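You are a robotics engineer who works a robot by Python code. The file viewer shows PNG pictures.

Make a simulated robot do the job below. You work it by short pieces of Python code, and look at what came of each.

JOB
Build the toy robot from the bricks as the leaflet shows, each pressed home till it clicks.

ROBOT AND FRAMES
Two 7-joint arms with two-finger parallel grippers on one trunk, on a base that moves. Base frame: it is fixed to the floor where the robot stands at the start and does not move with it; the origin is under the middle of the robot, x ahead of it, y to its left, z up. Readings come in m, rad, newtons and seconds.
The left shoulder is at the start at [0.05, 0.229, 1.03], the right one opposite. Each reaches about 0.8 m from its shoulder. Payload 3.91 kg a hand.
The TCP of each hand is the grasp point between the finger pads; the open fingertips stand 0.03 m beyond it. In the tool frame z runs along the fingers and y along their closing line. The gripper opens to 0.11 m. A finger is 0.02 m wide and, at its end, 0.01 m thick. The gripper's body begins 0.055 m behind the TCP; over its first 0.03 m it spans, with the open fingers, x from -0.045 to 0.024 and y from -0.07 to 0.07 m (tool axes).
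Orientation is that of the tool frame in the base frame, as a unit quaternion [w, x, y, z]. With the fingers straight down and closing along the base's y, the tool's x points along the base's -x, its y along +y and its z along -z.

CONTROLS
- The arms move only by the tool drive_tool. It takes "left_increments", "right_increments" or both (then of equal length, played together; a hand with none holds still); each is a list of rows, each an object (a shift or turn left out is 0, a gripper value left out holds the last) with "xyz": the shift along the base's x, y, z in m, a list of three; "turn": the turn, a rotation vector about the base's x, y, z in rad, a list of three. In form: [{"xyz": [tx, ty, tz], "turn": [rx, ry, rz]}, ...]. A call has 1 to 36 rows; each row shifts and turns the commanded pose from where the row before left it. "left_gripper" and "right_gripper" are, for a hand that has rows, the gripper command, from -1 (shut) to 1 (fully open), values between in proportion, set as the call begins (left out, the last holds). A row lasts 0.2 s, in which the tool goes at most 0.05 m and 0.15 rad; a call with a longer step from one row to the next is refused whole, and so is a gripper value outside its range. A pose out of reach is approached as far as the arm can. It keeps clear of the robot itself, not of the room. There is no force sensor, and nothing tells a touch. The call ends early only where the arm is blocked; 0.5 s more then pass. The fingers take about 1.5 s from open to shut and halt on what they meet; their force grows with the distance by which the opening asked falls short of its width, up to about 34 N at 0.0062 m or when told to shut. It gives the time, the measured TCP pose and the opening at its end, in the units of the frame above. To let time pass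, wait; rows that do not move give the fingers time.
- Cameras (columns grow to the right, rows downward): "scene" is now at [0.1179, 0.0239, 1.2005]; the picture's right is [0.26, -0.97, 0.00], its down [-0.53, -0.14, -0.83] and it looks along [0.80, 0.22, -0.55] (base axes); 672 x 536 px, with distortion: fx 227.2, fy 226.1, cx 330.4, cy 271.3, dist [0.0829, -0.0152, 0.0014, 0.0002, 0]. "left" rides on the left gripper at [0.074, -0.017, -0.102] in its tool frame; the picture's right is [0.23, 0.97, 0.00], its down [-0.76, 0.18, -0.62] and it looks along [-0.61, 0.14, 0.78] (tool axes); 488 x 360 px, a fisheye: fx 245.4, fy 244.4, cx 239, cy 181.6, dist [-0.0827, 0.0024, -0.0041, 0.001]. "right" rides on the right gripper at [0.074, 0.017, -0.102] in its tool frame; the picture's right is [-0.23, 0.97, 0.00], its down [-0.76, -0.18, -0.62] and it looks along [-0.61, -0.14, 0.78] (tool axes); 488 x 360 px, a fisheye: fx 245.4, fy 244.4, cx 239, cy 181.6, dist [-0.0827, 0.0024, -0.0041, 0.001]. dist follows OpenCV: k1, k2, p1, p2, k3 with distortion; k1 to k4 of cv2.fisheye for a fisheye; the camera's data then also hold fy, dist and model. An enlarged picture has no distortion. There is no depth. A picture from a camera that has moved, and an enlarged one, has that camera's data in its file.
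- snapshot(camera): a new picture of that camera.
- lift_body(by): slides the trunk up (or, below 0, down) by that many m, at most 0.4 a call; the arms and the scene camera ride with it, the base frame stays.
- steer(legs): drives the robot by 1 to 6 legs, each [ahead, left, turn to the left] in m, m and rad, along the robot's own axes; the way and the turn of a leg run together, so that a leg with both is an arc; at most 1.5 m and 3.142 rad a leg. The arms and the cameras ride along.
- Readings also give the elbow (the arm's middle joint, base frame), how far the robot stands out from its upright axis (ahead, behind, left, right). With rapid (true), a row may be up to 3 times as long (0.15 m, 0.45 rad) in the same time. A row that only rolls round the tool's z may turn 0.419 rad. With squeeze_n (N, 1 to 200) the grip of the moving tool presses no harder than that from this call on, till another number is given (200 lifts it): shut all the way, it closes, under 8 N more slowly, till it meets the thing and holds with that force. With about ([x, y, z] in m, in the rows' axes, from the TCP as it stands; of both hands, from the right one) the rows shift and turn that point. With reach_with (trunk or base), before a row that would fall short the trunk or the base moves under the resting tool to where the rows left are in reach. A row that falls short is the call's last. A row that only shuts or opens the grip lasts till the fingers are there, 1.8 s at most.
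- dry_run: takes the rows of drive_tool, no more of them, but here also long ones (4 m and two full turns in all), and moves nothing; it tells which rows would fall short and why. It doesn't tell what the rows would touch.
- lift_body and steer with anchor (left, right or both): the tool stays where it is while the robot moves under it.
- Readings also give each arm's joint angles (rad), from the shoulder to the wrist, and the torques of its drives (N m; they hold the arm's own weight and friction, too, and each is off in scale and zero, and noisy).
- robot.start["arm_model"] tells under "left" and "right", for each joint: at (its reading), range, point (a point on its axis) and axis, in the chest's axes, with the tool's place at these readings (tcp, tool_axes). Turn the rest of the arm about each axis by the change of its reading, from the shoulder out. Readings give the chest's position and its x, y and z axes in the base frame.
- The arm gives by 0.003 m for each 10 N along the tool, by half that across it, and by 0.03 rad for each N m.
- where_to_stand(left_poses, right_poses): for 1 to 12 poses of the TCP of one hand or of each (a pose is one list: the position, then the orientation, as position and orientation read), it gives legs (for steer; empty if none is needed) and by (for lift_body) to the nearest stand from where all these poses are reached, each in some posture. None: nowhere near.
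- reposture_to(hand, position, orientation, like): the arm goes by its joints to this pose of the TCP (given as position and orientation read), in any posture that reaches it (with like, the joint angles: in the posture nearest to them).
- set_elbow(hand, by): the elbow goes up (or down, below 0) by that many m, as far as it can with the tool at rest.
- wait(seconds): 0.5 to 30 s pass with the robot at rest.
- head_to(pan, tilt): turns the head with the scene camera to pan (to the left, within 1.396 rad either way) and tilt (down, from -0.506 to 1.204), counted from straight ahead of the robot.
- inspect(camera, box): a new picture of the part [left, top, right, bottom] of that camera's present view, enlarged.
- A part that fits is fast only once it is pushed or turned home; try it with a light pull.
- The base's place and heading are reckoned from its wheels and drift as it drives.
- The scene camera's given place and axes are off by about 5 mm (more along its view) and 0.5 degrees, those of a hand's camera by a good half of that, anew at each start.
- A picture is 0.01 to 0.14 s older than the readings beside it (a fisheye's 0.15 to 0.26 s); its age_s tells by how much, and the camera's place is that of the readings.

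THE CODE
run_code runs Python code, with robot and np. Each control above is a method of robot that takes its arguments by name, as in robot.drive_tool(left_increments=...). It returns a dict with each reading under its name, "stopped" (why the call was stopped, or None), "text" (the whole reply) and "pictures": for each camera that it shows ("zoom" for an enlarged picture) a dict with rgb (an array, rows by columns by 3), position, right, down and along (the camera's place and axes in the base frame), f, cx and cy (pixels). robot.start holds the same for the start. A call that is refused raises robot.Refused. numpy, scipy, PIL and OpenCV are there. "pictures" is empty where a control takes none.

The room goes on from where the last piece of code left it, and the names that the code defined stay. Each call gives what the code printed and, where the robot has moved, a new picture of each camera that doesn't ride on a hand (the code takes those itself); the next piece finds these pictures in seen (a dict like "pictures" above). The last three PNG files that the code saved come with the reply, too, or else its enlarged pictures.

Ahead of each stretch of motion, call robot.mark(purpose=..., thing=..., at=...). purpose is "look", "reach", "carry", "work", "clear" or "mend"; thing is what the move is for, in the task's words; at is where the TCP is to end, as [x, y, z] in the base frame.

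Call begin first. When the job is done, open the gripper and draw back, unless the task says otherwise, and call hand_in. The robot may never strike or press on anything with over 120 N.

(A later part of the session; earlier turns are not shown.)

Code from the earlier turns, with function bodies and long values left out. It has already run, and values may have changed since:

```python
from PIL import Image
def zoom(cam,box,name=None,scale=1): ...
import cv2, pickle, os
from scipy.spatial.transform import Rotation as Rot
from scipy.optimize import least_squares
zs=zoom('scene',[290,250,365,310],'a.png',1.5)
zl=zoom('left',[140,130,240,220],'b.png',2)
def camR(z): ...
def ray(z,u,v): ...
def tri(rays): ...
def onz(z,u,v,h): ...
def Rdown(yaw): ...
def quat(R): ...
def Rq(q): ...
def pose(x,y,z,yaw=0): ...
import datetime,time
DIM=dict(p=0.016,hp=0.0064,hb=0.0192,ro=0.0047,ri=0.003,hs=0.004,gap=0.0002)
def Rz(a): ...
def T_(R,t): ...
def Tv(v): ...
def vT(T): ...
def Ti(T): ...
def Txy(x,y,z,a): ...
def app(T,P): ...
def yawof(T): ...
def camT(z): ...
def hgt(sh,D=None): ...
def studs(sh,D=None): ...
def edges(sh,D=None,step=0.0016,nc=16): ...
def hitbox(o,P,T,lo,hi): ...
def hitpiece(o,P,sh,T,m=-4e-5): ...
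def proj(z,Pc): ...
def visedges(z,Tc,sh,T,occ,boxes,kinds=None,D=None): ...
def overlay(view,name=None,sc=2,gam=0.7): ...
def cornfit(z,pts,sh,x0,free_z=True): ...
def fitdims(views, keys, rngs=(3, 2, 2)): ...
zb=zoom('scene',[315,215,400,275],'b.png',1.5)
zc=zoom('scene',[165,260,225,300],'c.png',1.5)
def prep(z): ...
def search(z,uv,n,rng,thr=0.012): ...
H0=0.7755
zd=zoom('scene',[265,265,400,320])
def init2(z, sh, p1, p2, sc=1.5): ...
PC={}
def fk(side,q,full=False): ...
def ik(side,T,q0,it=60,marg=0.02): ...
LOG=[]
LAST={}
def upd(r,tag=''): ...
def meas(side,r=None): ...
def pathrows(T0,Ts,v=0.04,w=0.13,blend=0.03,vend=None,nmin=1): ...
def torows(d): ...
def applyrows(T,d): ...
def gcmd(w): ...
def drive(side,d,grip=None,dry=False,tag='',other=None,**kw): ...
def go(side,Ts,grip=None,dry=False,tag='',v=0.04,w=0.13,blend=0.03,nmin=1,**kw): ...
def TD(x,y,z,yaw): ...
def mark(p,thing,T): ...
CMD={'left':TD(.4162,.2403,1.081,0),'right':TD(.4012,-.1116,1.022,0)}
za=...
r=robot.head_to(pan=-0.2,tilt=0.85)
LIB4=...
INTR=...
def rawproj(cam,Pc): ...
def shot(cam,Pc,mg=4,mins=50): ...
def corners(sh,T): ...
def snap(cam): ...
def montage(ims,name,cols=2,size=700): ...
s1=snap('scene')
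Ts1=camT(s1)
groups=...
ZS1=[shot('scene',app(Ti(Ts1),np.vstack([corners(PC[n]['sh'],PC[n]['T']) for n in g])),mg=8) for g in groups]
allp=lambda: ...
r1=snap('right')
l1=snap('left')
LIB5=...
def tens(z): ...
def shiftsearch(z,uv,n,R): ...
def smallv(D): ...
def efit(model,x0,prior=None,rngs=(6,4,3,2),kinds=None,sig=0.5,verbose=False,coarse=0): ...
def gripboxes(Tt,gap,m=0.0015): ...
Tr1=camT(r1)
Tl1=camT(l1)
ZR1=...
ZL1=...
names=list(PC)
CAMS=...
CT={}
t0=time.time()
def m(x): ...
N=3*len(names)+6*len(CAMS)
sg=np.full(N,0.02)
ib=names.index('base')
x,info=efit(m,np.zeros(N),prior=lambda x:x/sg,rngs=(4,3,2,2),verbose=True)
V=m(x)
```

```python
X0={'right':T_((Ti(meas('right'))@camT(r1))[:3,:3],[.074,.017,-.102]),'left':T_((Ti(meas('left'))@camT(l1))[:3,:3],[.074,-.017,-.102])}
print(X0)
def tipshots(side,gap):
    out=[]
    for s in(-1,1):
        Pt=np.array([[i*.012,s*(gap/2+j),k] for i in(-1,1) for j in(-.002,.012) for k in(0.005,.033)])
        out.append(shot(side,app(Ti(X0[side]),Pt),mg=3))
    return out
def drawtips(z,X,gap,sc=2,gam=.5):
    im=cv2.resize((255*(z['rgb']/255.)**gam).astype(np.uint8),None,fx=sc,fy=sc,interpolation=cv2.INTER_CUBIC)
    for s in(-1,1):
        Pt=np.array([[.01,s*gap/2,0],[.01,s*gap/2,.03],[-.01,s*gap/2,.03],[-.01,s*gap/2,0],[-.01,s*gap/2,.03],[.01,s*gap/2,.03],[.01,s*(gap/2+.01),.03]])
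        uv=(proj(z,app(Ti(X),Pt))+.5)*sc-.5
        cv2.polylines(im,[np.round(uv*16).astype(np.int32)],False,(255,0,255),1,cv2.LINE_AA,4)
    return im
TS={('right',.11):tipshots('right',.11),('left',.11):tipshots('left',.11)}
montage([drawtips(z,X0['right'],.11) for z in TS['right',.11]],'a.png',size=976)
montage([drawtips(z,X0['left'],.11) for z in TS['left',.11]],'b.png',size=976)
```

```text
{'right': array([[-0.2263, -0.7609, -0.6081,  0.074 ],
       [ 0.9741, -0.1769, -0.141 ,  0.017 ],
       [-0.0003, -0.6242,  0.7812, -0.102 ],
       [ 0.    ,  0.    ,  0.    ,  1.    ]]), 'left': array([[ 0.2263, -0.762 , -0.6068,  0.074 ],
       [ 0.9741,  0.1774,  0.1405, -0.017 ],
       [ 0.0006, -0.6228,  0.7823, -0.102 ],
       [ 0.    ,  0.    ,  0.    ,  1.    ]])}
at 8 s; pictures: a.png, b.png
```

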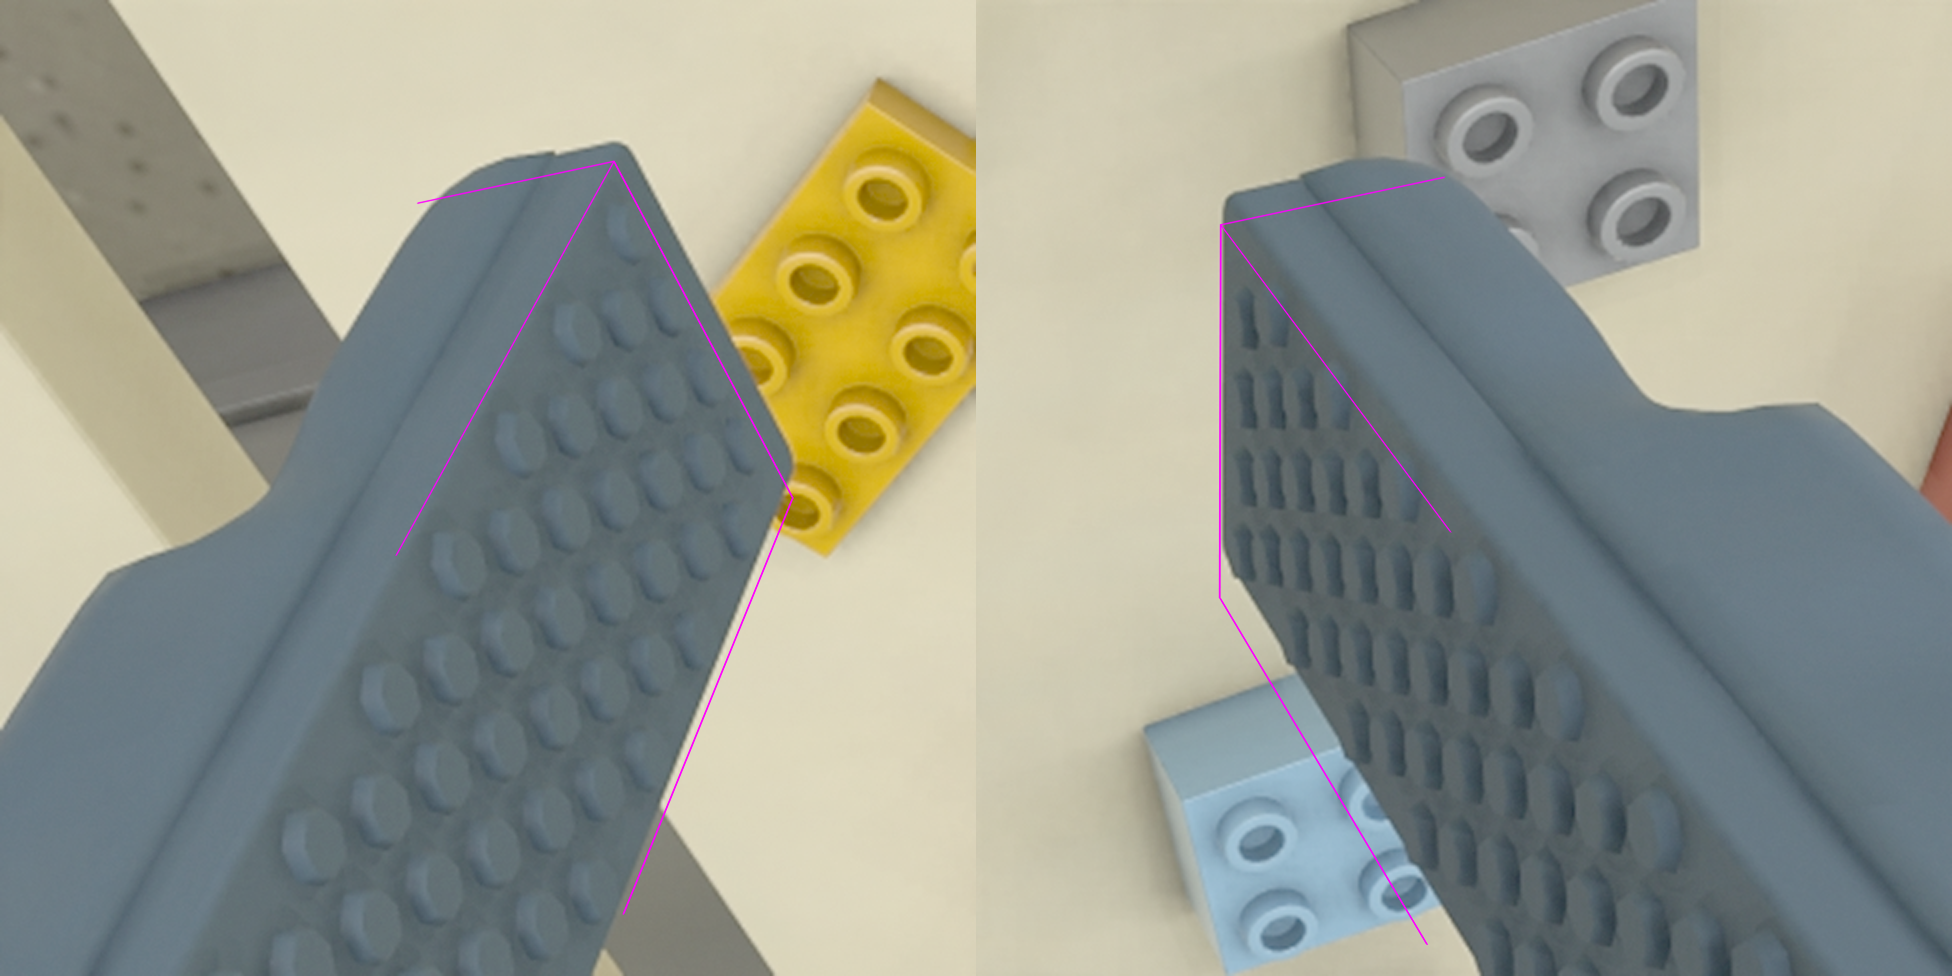

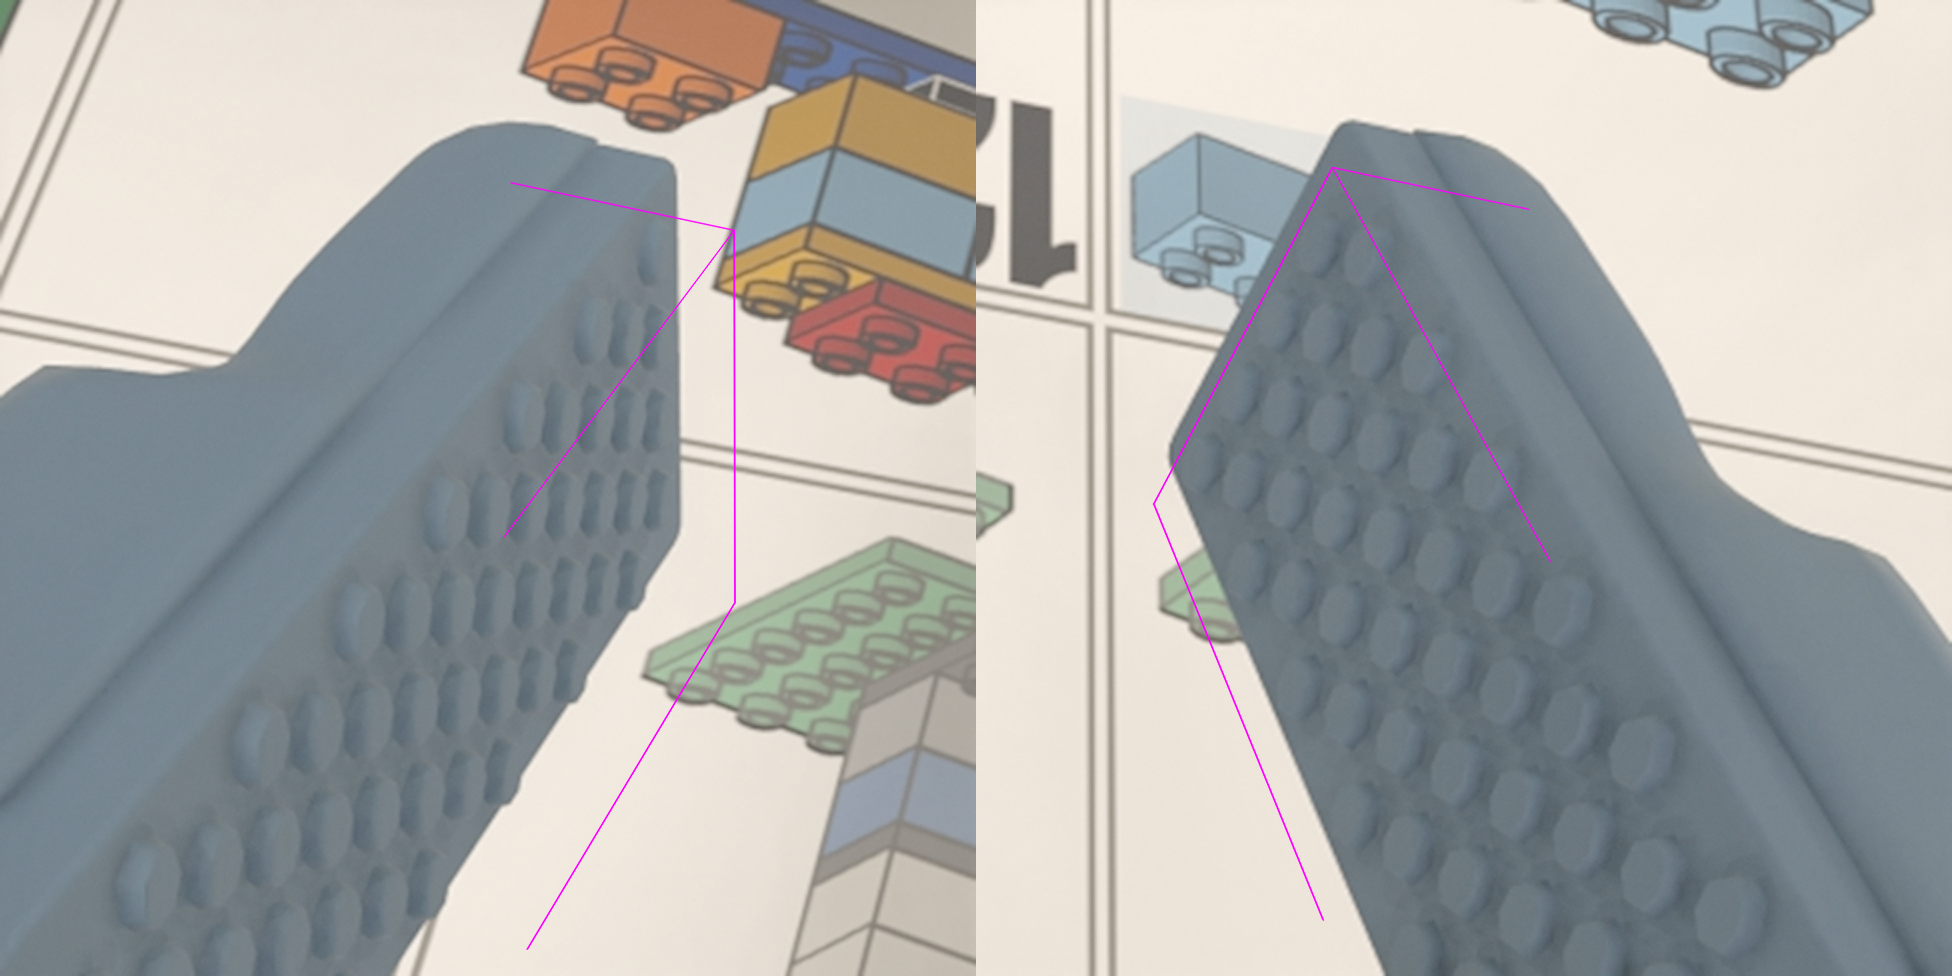

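```python
tipobs={'right':[[(622,139),(796,466)],[(248,193),(246,552)]],'left':[[(675,160),(680,533)],[(366,118),(191,453)]]}
def res(x,show=False):
    r=[];w,dl,dH=x[12:15]
    for k,sd in enumerate(('right','left')):
        X=X0[sd]@Tv(x[6*k:6*k+6])
        for j,s in enumerate((-1,1)):
            z=TS[sd,.11][j];uv=(proj(z,app(Ti(X),[[w,s*(.055+dl),.03],[-w,s*(.055+dl),.03]]))+.5)*2-.5
            r+=list((uv-tipobs[sd][j]).ravel()/2.5)
        r+=list(x[6*k:6*k+6]/np.r_[[.003]*3,[.005]*3])
    for nm,sd,Tt in (('r1','right',meas('right')),('l0','left',meas('left',robot.start)),('l1','left',meas('left'))):
        k=0 if sd=='right' else 1
        Tm=CT[nm]@Ti(X0[sd]@Tv(x[6*k:6*k+6]))
        e=Rot.from_matrix(Tm[:3,:3]@Tt[:3,:3].T).as_rotvec()
        r+=list(e[:2]/.005)+[(Tm[2,3]+dH-Tt[2,3])/.0015]
        if show: print(nm,'tool in map - reading',Tm[:3,3]-Tt[:3,3],e)
    r+=[(w-.01)/.001,dl/.001]
    return np.array(r)
s=least_squares(res,np.r_[np.zeros(12),.01,0,0],x_scale=1e-3);print(s.x,res(s.x,True));print(np.sqrt(np.diag(np.linalg.inv(s.jac.T@s.jac))))
XC={'right':X0['right']@Tv(s.x[:6]),'left':X0['left']@Tv(s.x[6:12])};print(XC['right'][:3,3],XC['left'][:3,3])
```

```text
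r1 tool in map - reading [ 0.0017  0.0026 -0.0031] [ 0.0006 -0.0032  0.0022]
l0 tool in map - reading [ 0.0012  0.0018 -0.0031] [0.0014 0.0016 0.0044]
l1 tool in map - reading [ 0.0021  0.0039 -0.0032] [-0.0079  0.0021  0.002 ]
[-0.0005  0.0015 -0.0013 -0.0021  0.0009  0.0054  0.0017  0.0028  0.0034  0.0031 -0.004  -0.0028  0.0097  0.0004  0.0031] [ 0.179   0.5454 -0.3771 -0.7997 -0.2662  0.0481  0.4674  0.1812 -0.1697  0.4907 -0.4271 -0.4273  0.1842  1.084   0.0224 -0.1513  0.1416  0.2215  0.3361
 -0.3139 -0.5039  0.3211  0.5732  0.9277  1.1286  0.6287 -0.7997 -0.5693  0.1168 -0.6358  0.0229  0.2755  0.313   0.0266 -1.577   0.4124 -0.0495 -0.3375
  0.4461]
[0.0006 0.0006 0.0017 0.0033 0.0035 0.0012 0.0005 0.0005 0.0016 0.0028 0.0029 0.0011 0.0001 0.0006 0.0017]
[ 0.0738  0.0164 -0.1039] [ 0.0702 -0.0144 -0.1011]
at 8 s; pictures: none, as the robot has not moved
```

```python
LIB6=r'''
def toolyaw(T): return np.arctan2(-T[0,1],T[1,1])
def wrap(a): return (a+np.pi)%(2*np.pi)-np.pi
def setM(side,Tm):
    """map -> command frame, from the tool's pose seen in the map"""
    a=wrap(toolyaw(CMD[side])-toolyaw(Tm));R=Rz(a);M[side]=T_(R,CMD[side][:3,3]-R@Tm[:3,3])
def tm(side): return Ti(M[side])@CMD[side]
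def gom(side,Ts,**kw):
    if not isinstance(Ts,list): Ts=[Ts]
    return go(side,[M[side]@T for T in Ts],**kw)
def up(T,dz): 
    T=T.copy();T[2,3]+=dz;return T
def piecelist(fit=None):
    return [(p['sh'],p['T'],(fit is None or n in fit)*1.0) for n,p in PC.items() if not p.get('held')]
def near(ps,c,rad): return [p for p in ps if np.linalg.norm(p[1][:2,3]-c[:2])<rad+p[0][0]*.008]
VIS=[]
def locate(side,groups,fit=None,show='a.png',coarse=0.006,rad=0.16,zz=None):
    T0=tm(side);X=XC[side];gap=LAST[side+'_finger_gap']
    zz=zz or [shot(side,app(Ti(T0@X),np.vstack([corners(PC[n]['sh'],PC[n]['T']) for n in g])),mg=12,mins=70) for g in groups]
    ps=near(piecelist(fit),T0[:3,3],rad)
    def m(x):
        T=T0@Tv(x);return [(z,T@X,ps,gripboxes(T,gap)) for z in zz]
    x,info=efit(m,np.zeros(6),prior=lambda x:x/np.r_[.005,.005,.004,.003,.003,.015],coarse=coarse)
    Tm=T0@Tv(x);VIS.append(dict(side=side,Tm=Tm,cmd=CMD[side].copy(),meas=meas(side),given=camT(zz[0]),q=LAST[side+'_joint angles'],A=info['A'],t=LAST['time_s']))
    print('locate: map-pred mm',np.round((Tm[:3,3]-T0[:3,3])*1e3,2),'mrad',np.round(Rot.from_matrix(Tm[:3,:3]@T0[:3,:3].T).as_rotvec()*1e3,1),'sd',np.round(info['sd']*1e3,2),info['n'],info['med'],info['inl'],'tips above table %.1f'%((Tm[2,3]-.03-H0)*1e3))
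    if show: montage([overlay(v) for v in m(x)],show,cols=min(2,len(zz)),size=800)
    setM(side,Tm);return Tm,zz
'''
exec(LIB6)
# the commanded poses ride with the base
CMD['right']=TD(.7580,.1648,1.0215,0.0);CMD['left']=TD(.6155,.6555,.958,0.003)
M={}
setM('right',CT['r1']@Ti(XC['right']));setM('left',CT['l1']@Ti(XC['left']))
print(vT(M['right']),vT(M['left']))
def grasp_pose(n,yaw,tip,off=(0,0)):
    T=PC[n]['T'];p=app(T,[off[0],off[1],0]);return TD(p[0],p[1],T[2,3]+tip+.03,yaw)
yw=yawof(PC['k23b']['T'])-np.pi/2
G=grasp_pose('k23b',yw,DIM['hp'])
way=[up(G,.07),up(G,.018)]
r=gom('right',way,dry=True)
if 'short' not in r['text']:
    mark('reach','black 2x3 plate',M['right']@G)
    r=gom('right',way,grip=gcmd(.046),tag='hover k23b',w=.14)
    Tm,zz=locate('right',[['k23b'],['k23b','white1']])
    TS['right',.046]=tipshots('right',LAST['right_finger_gap'])
    montage([drawtips(z,XC['right'],LAST['right_finger_gap']) for z in TS['right',.046]],'b.png',size=976)
```

```text
[-0.0025 -0.0005  0.0027  0.      0.     -0.0022] [-0.004  -0.0028  0.0038  0.      0.     -0.003 ]
dry 18 every row is in reach
hover k23b t 11.5 cmd [0.8394 0.1563 0.8323] meas-cmd mm [-0.7 -1.3 -2.6] mrad [-0.5  4.4  0.5] gap 0.0457
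locate: map-pred mm [ 0.3   0.56 -2.14] mrad [0.4 2.9 0.3] sd [0.08 0.04 0.08 0.8  1.58 0.67] 1148 0.39 0.86 tips above table 22.0
at 11 s; pictures: scene, a.png, b.png
```

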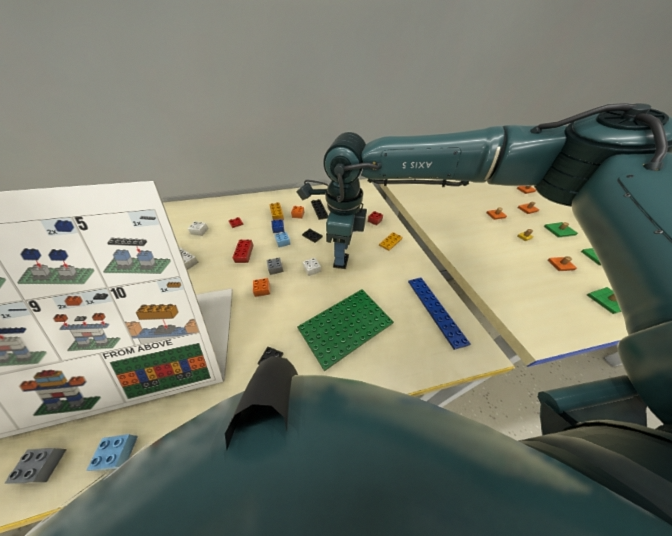

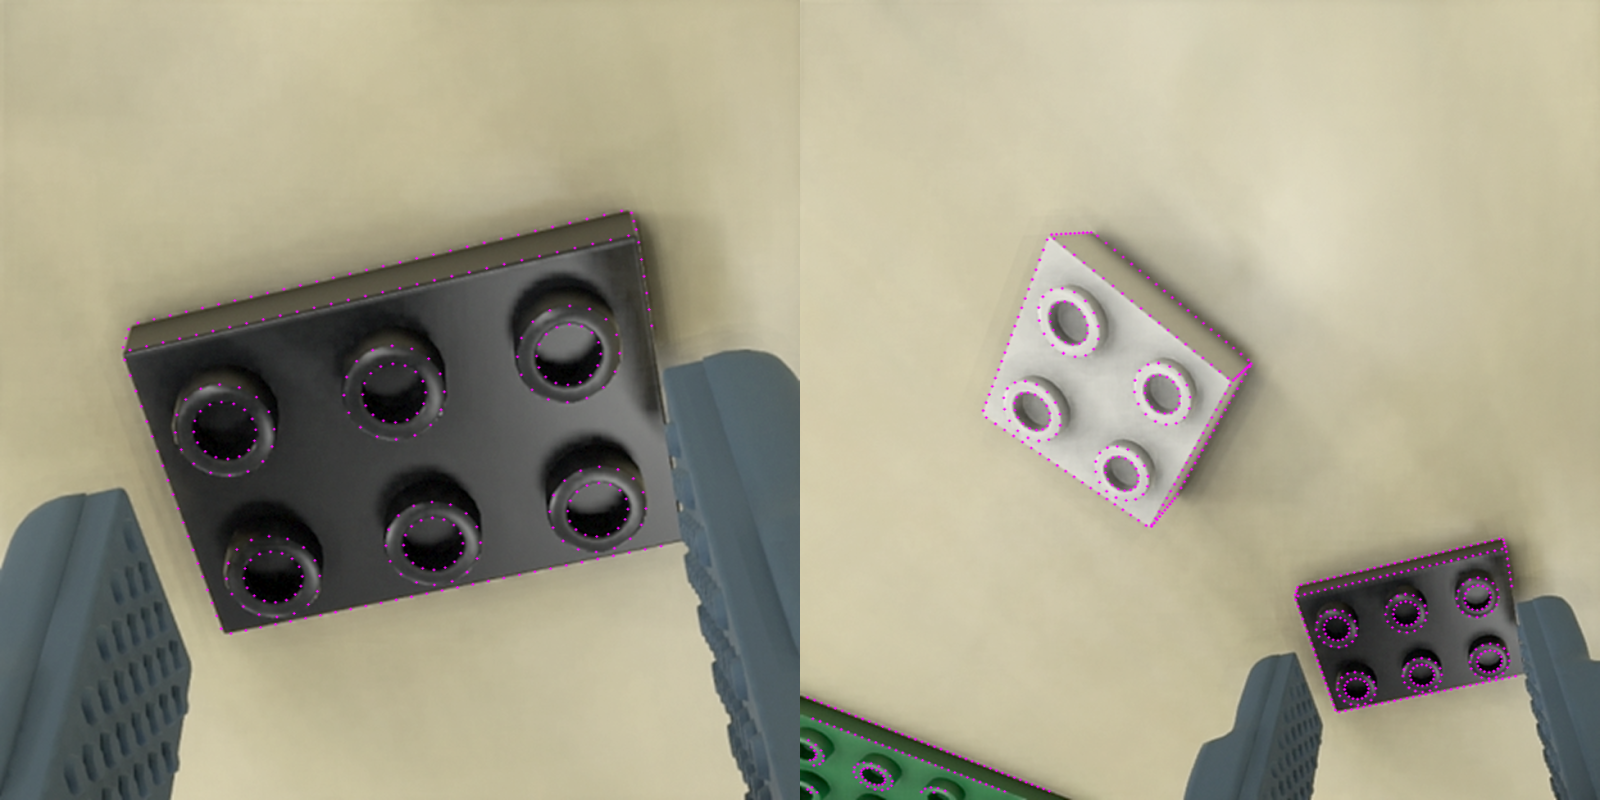

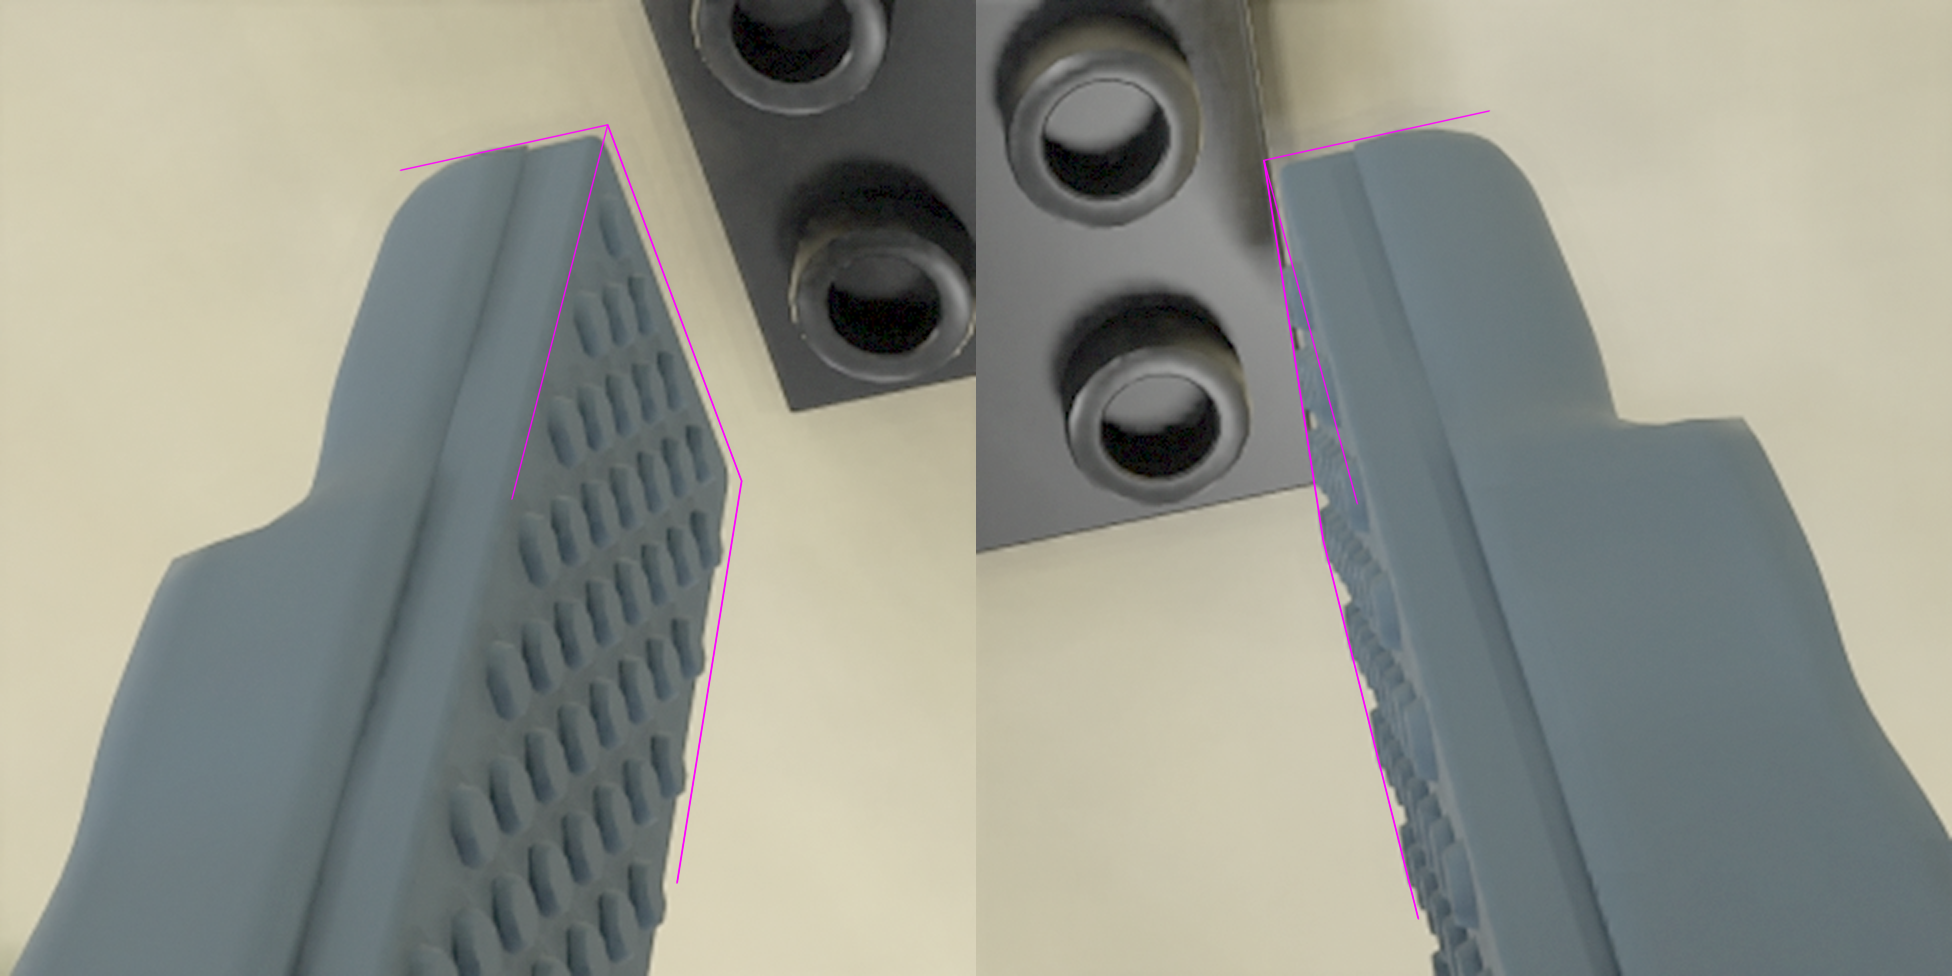

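```python
def res2(x):
    r=[];w,dl=x[6:8];X=X0['right']@Tv(x[:6])
    for key,gap,obs in ((.11,.1101,tipobs['right']),(.046,.0457,[[(599,134),(728,468)],[(305,166)]])):
        for j,s in enumerate((-1,1)):
            z=TS['right',key][j];uv=(proj(z,app(Ti(X),[[w,s*(gap/2+dl),.03],[-w,s*(gap/2+dl),.03]]))+.5)*2-.5
            r+=list((uv[:len(obs[j])]-obs[j]).ravel()/2.5)
    r+=list(x[:6]/np.r_[[.003]*3,[.005]*3])
    for Tc,Tt in ((CT['r1'],meas('right',LOG[3][1])),(VIS[0]['Tm']@XC['right'],VIS[0]['meas'])):
        e=Rot.from_matrix((Tc@Ti(X))[:3,:3]@Tt[:3,:3].T).as_rotvec();r+=list(e[:2]/.003)
    return np.array(r+[(w-.01)/.001,dl/.001])
s=least_squares(res2,np.r_[np.zeros(6),.01,0],x_scale=1e-3);print(s.x,s.fun,np.sqrt(np.diag(np.linalg.inv(s.jac.T@s.jac))))
XC['right']=X0['right']@Tv(s.x[:6]);print(XC['right'][:3,3])
Tm,zz=locate('right',None,zz=zz,show=None)
G=grasp_pose('k23b',yw,DIM['hp']+.0002)
r=gom('right',G,tag='down',v=.01)
Tm,zz=locate('right',[['k23b']],fit=['k23b'],show='a.png',coarse=.003)
print((Ti(PC['k23b']['T'])@Tm)[:3,3])
```

```text
[-0.0008  0.0016 -0.0022 -0.0025  0.0025  0.0051  0.0096  0.0007] [ 0.6398  0.2383 -0.5525 -1.9333  0.0845  0.4977  0.5676 -0.4818  0.0701 -0.3418 -0.0221  2.6362 -0.7554 -0.6106 -0.2682  0.542  -0.7288 -0.4959  0.5088
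  1.017  -0.1219 -0.8673  0.6202 -0.3052 -0.3507  0.7155] [0.0003 0.0003 0.0004 0.0019 0.002  0.001  0.0001 0.0001]
[ 0.0743  0.0162 -0.1047]
locate: map-pred mm [-0.17 -0.36 -0.82] mrad [ 1.   3.5 -1.2] sd [0.08 0.04 0.08 0.8  1.57 0.67] 1150 0.39 0.86 tips above table 21.1
down t 12.2 cmd [0.8393 0.1561 0.8174] meas-cmd mm [-0.2  0.4 -1.2] mrad [-0.5  4.4 -0.4] gap 0.0457
locate: map-pred mm [-0.02  0.03  2.46] mrad [-0.5  0.5  1.3] sd [0.12 0.09 0.23 2.8  2.51 2.21] 326 0.61 0.75 tips above table 8.8
[-0.      0.      0.0388]
at 12 s; pictures: scene, a.png
```

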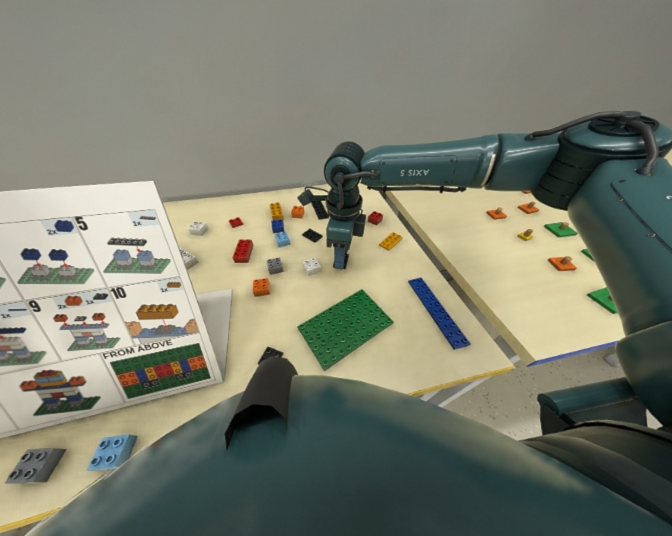

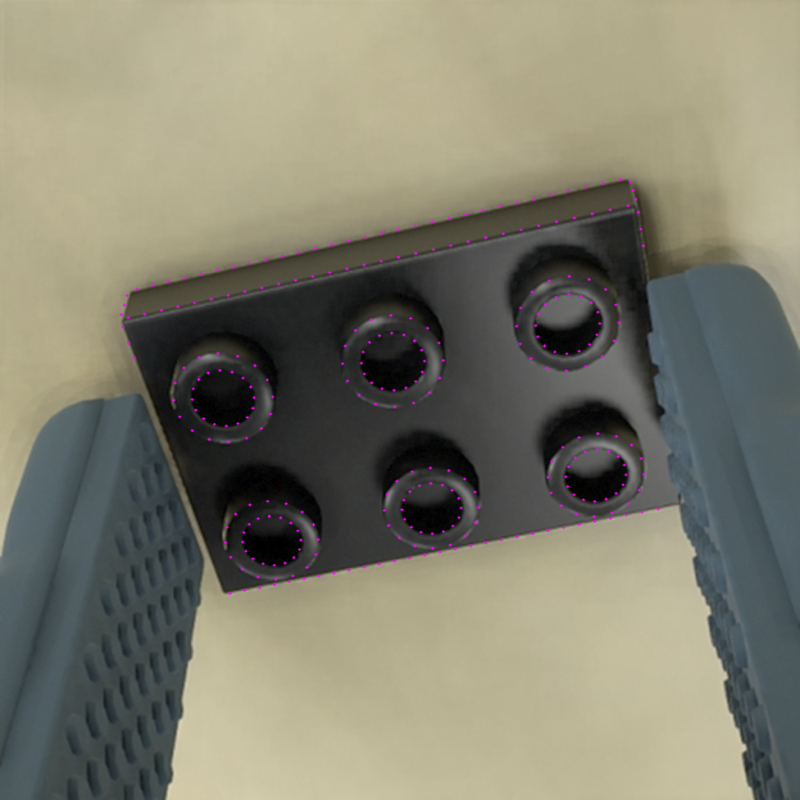

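```python
for l in LOG[-2:]: print(l[0],l[1]['right_joint torques'],l[1]['right_joint angles'],l[1]['right_position'],l[1]['chest position'],fk('right',l[1]['right_joint angles'])[:3,3])
Tm,zz=locate('right',[['k23b'],['k23b','white1']],show=None,coarse=.003)
for v in VIS: print(v['Tm'][:3,3],v['given'][:3,3],v['meas'][:3,3])
z=shot('scene',app(Ti(CT['s1']),corners((4,4,'b'),PC['k23b']['T'])),mins=40)
print(vT(camT(z))-vT(Ts1))
im=overlay((z,CT['s1'],piecelist(),[]),gam=.6)
for s_ in(-1,1):
    Pt=app(Tm,[[.0096,s_*.0235,0],[.0096,s_*.0235,.03],[-.0096,s_*.0235,.03],[-.0096,s_*.0235,0]])
    uv=(proj(z,app(Ti(CT['s1']),Pt))+.5)*2-.5
    cv2.polylines(im,[np.round(uv*16).astype(np.int32)],False,(255,0,0),1,cv2.LINE_AA,4)
Image.fromarray(im).save('a.png')
```

```text
hover k23b [14.43, 0.86, 6.87, 0.1, 0.05, -0.02, 0.04] [1.669, 0.545, -1.735, 1.635, -1.491, 1.457, -0.082] [0.8387, 0.155, 0.8297] [0.356, 0.2743, 1.0307] [ 0.4819 -0.1199 -0.2   ]
down [13.36, 0.31, 6.68, -0.11, -0.02, -0.07, 0.08] [1.646, 0.543, -1.745, 1.634, -1.511, 1.435, -0.08] [0.8391, 0.1565, 0.8162] [0.356, 0.2743, 1.0307] [ 0.4815 -0.1194 -0.2131]
locate: map-pred mm [ 0.18 -0.03  0.16] mrad [ 1.9  2.9 -0.6] sd [0.06 0.04 0.08 0.65 1.41 0.55] 1222 0.36 0.88 tips above table 8.9
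[0.8418 0.1593 0.8275] [0.8834 0.216  0.9323] [0.8387 0.155  0.8297]
[0.8416 0.159  0.8266] [0.8834 0.216  0.9323] [0.8387 0.155  0.8297]
[0.8415 0.1588 0.8143] [0.8828 0.216  0.9183] [0.8391 0.1565 0.8162]
[0.8417 0.1588 0.8144] [0.8828 0.216  0.9183] [0.8391 0.1565 0.8162]
[ 0.      0.      0.0017  0.0001  0.0002 -0.    ]
at 12 s; pictures: a.png
```

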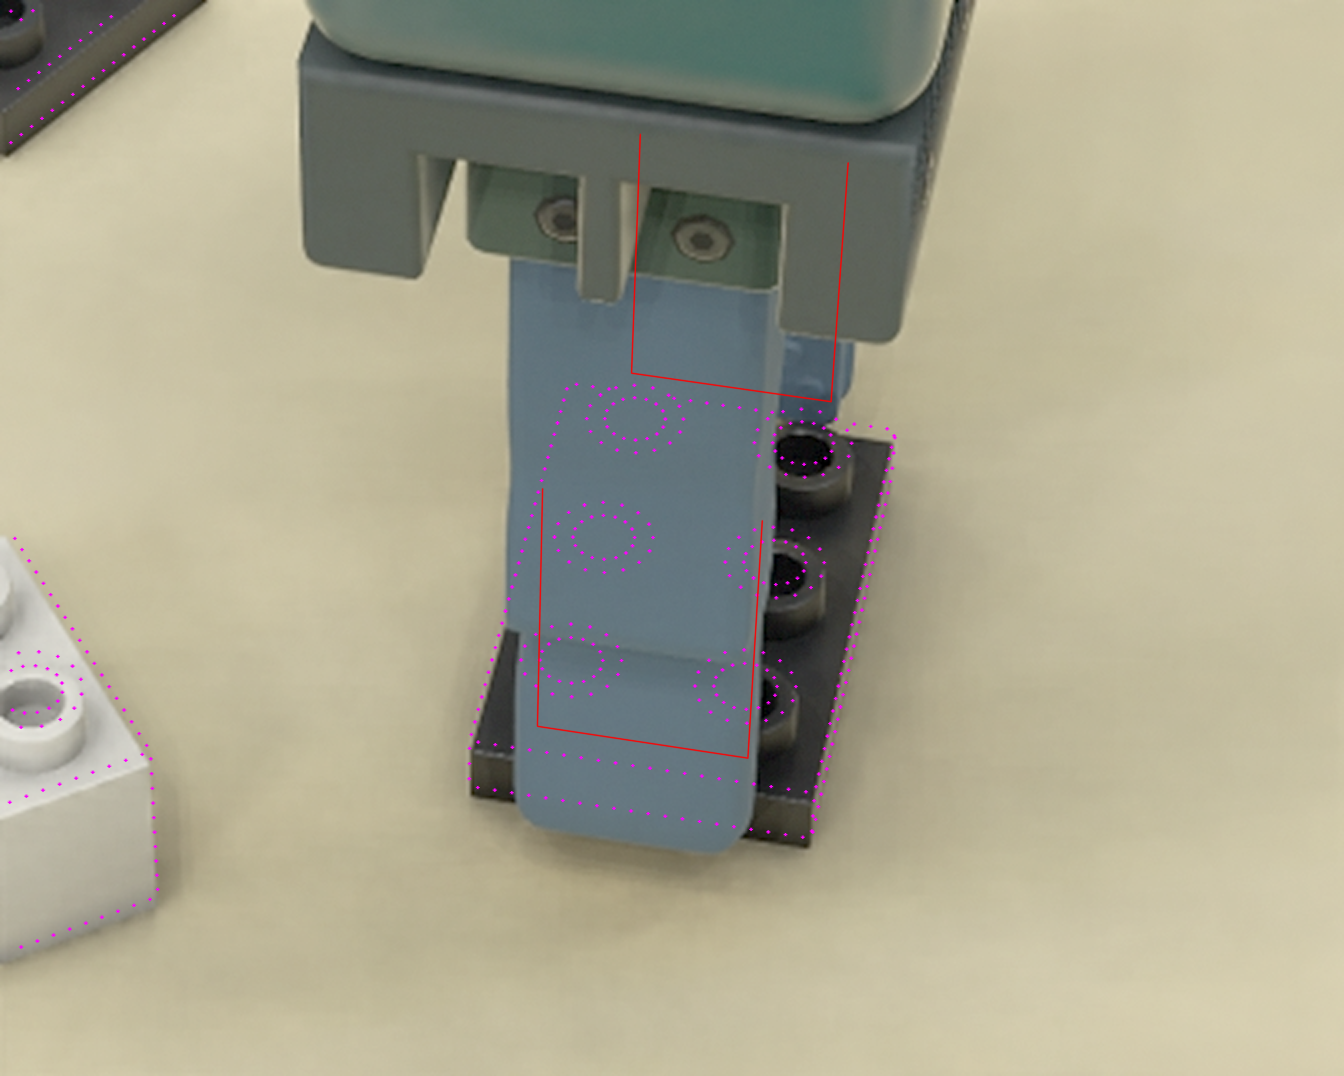

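```python
def scenereg(groups,T0=None,boxes=None,fit=None,coarse=.008):
    s=snap('scene');Tg=camT(s);T0=SM@Tg@SX if T0 is None else T0
    zz=[shot('scene',app(Ti(T0),np.vstack([corners(PC[n]['sh'],PC[n]['T']) for n in g])),mg=8) for g in groups]
    bx=boxes if boxes is not None else gripboxes(tm('right'),LAST['right_finger_gap'],.003)
    ps=piecelist(fit or sum(groups,[]))
    m=lambda x:[(z,T0@Tv(x),ps,bx) for z in zz]
    x,info=efit(m,np.zeros(6),prior=lambda x:x/np.r_[[.005]*3,[.005]*3],coarse=coarse)
    Tc=T0@Tv(x);print('scenereg',np.round((Tc[:3,3]-T0[:3,3])*1e3,2),np.round(Rot.from_matrix(Tc[:3,:3]@T0[:3,:3].T).as_rotvec()*1e3,1),info['n'],info['med'],info['inl'])
    return Tc,Tg,[m(x)[i] for i in range(len(zz))]
SM=np.eye(4);SX=Ti(Ts1)@CT['s1']
Tc,Tg,vs=scenereg([['base'],['or2','grey1','white1'],['blue2','red','ypl'],['white2','red24','redpl']])
z=shot('scene',app(Ti(Tc),corners((3,3,'p'),PC['k23b']['T'])),mins=24,mg=0)
im=overlay((z,Tc,piecelist(),[]),gam=.5)
for s_ in(-1,1):
    Pt=app(Tm,[[.0096,s_*.0235,0],[.0096,s_*.0235,.03],[-.0096,s_*.0235,.03],[-.0096,s_*.0235,0]])
    uv=(proj(z,app(Ti(Tc),Pt))+.5)*2-.5
    cv2.polylines(im,[np.round(uv*16).astype(np.int32)],False,(255,0,0),1,cv2.LINE_AA,4)
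Image.fromarray(im).save('a.png')
```

```text
scenereg [ 0.11 -0.26  0.58] [0.6 0.8 0. ] 5844 0.25 0.93
at 12 s; pictures: a.png
```

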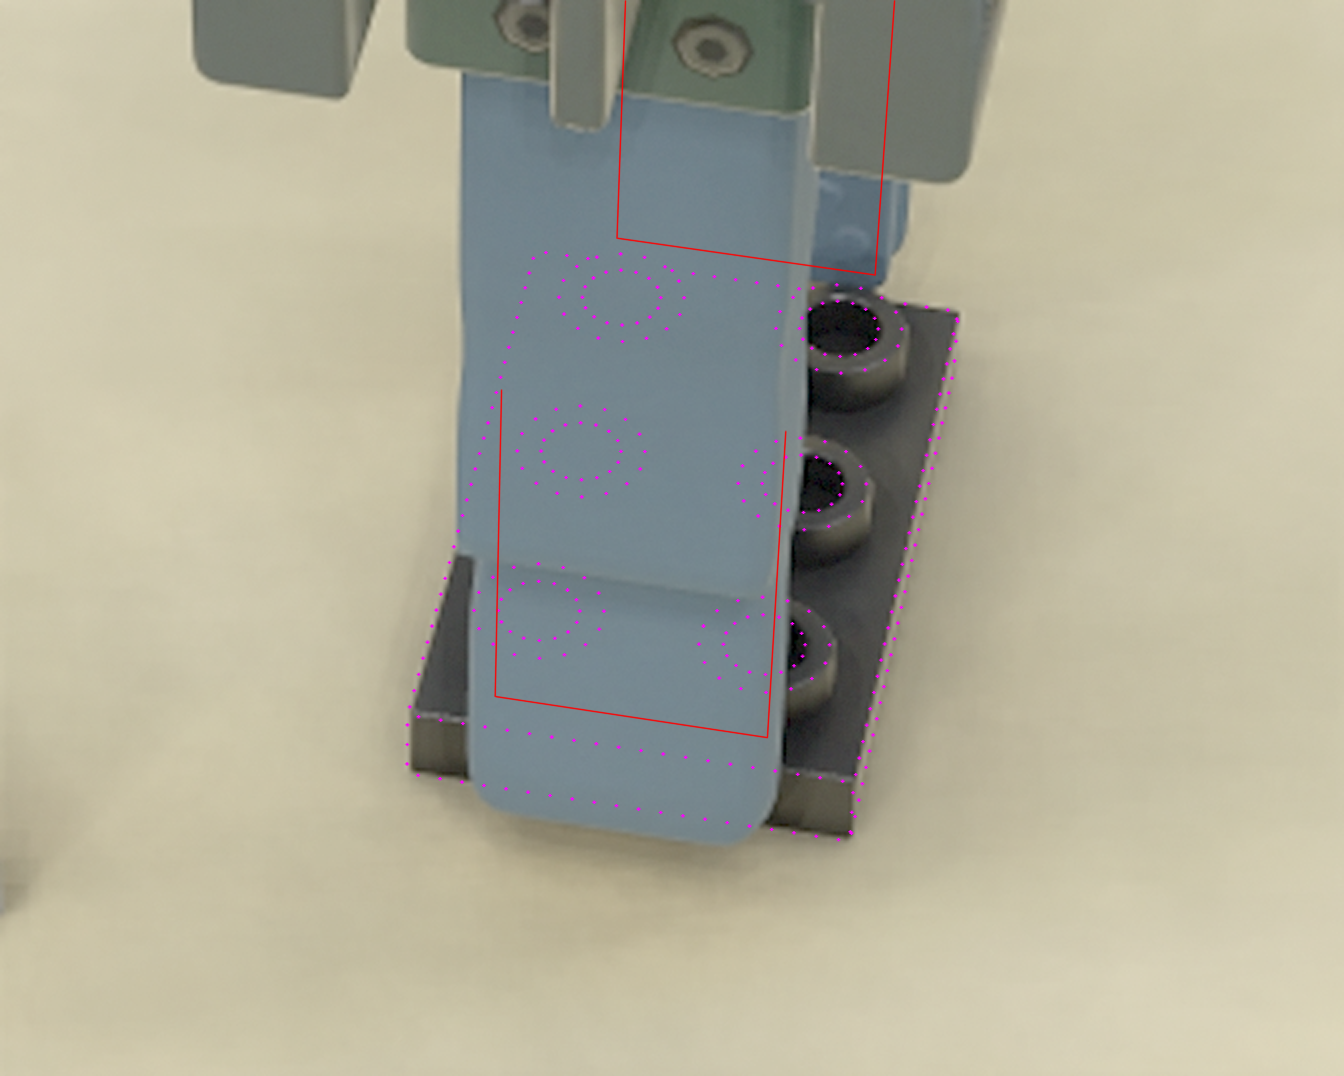

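```python
r=go('right',up(CMD['right'],-.0013),tag='down');print(r['right_joint torques'])
Tm,zz=locate('right',[['k23b'],['k23b','white1']],show=None,coarse=0)
r=drive('right',np.zeros((1,6)),grip=-1,squeeze_n=15,tag='close');print(r['right_joint torques'])
Tm,zz=locate('right',[['k23b'],['k23b','white1']],show='a.png',coarse=0)
```

```text
down t 12.9 cmd [0.8393 0.1561 0.8161] meas-cmd mm [-0.5 -0.7  1.1] mrad [-1.1  1.7  2.4] gap 0.0457
[13.63, 0.91, 5.92, 0.11, 0.04, 0.07, 0.11]
locate: map-pred mm [-0.   -0.03 -0.5 ] mrad [2.1 2.3 0.1] sd [0.06 0.04 0.08 0.64 1.4  0.55] 1232 0.35 0.89 tips above table 7.1
close t 13.6 cmd [0.8393 0.1561 0.8161] meas-cmd mm [-0.6 -0.6  1.1] mrad [-2.8  0.6  2.4] gap 0.041
[12.92, 0.27, 5.77, 0.11, 0.11, 0.0, 0.04]
locate: map-pred mm [-0.22 -0.38 -0.71] mrad [2.5 3.  2.4] sd [0.07 0.04 0.08 0.69 1.57 0.55] 1196 0.45 0.81 tips above table 6.4
at 14 s; pictures: scene, a.png
```

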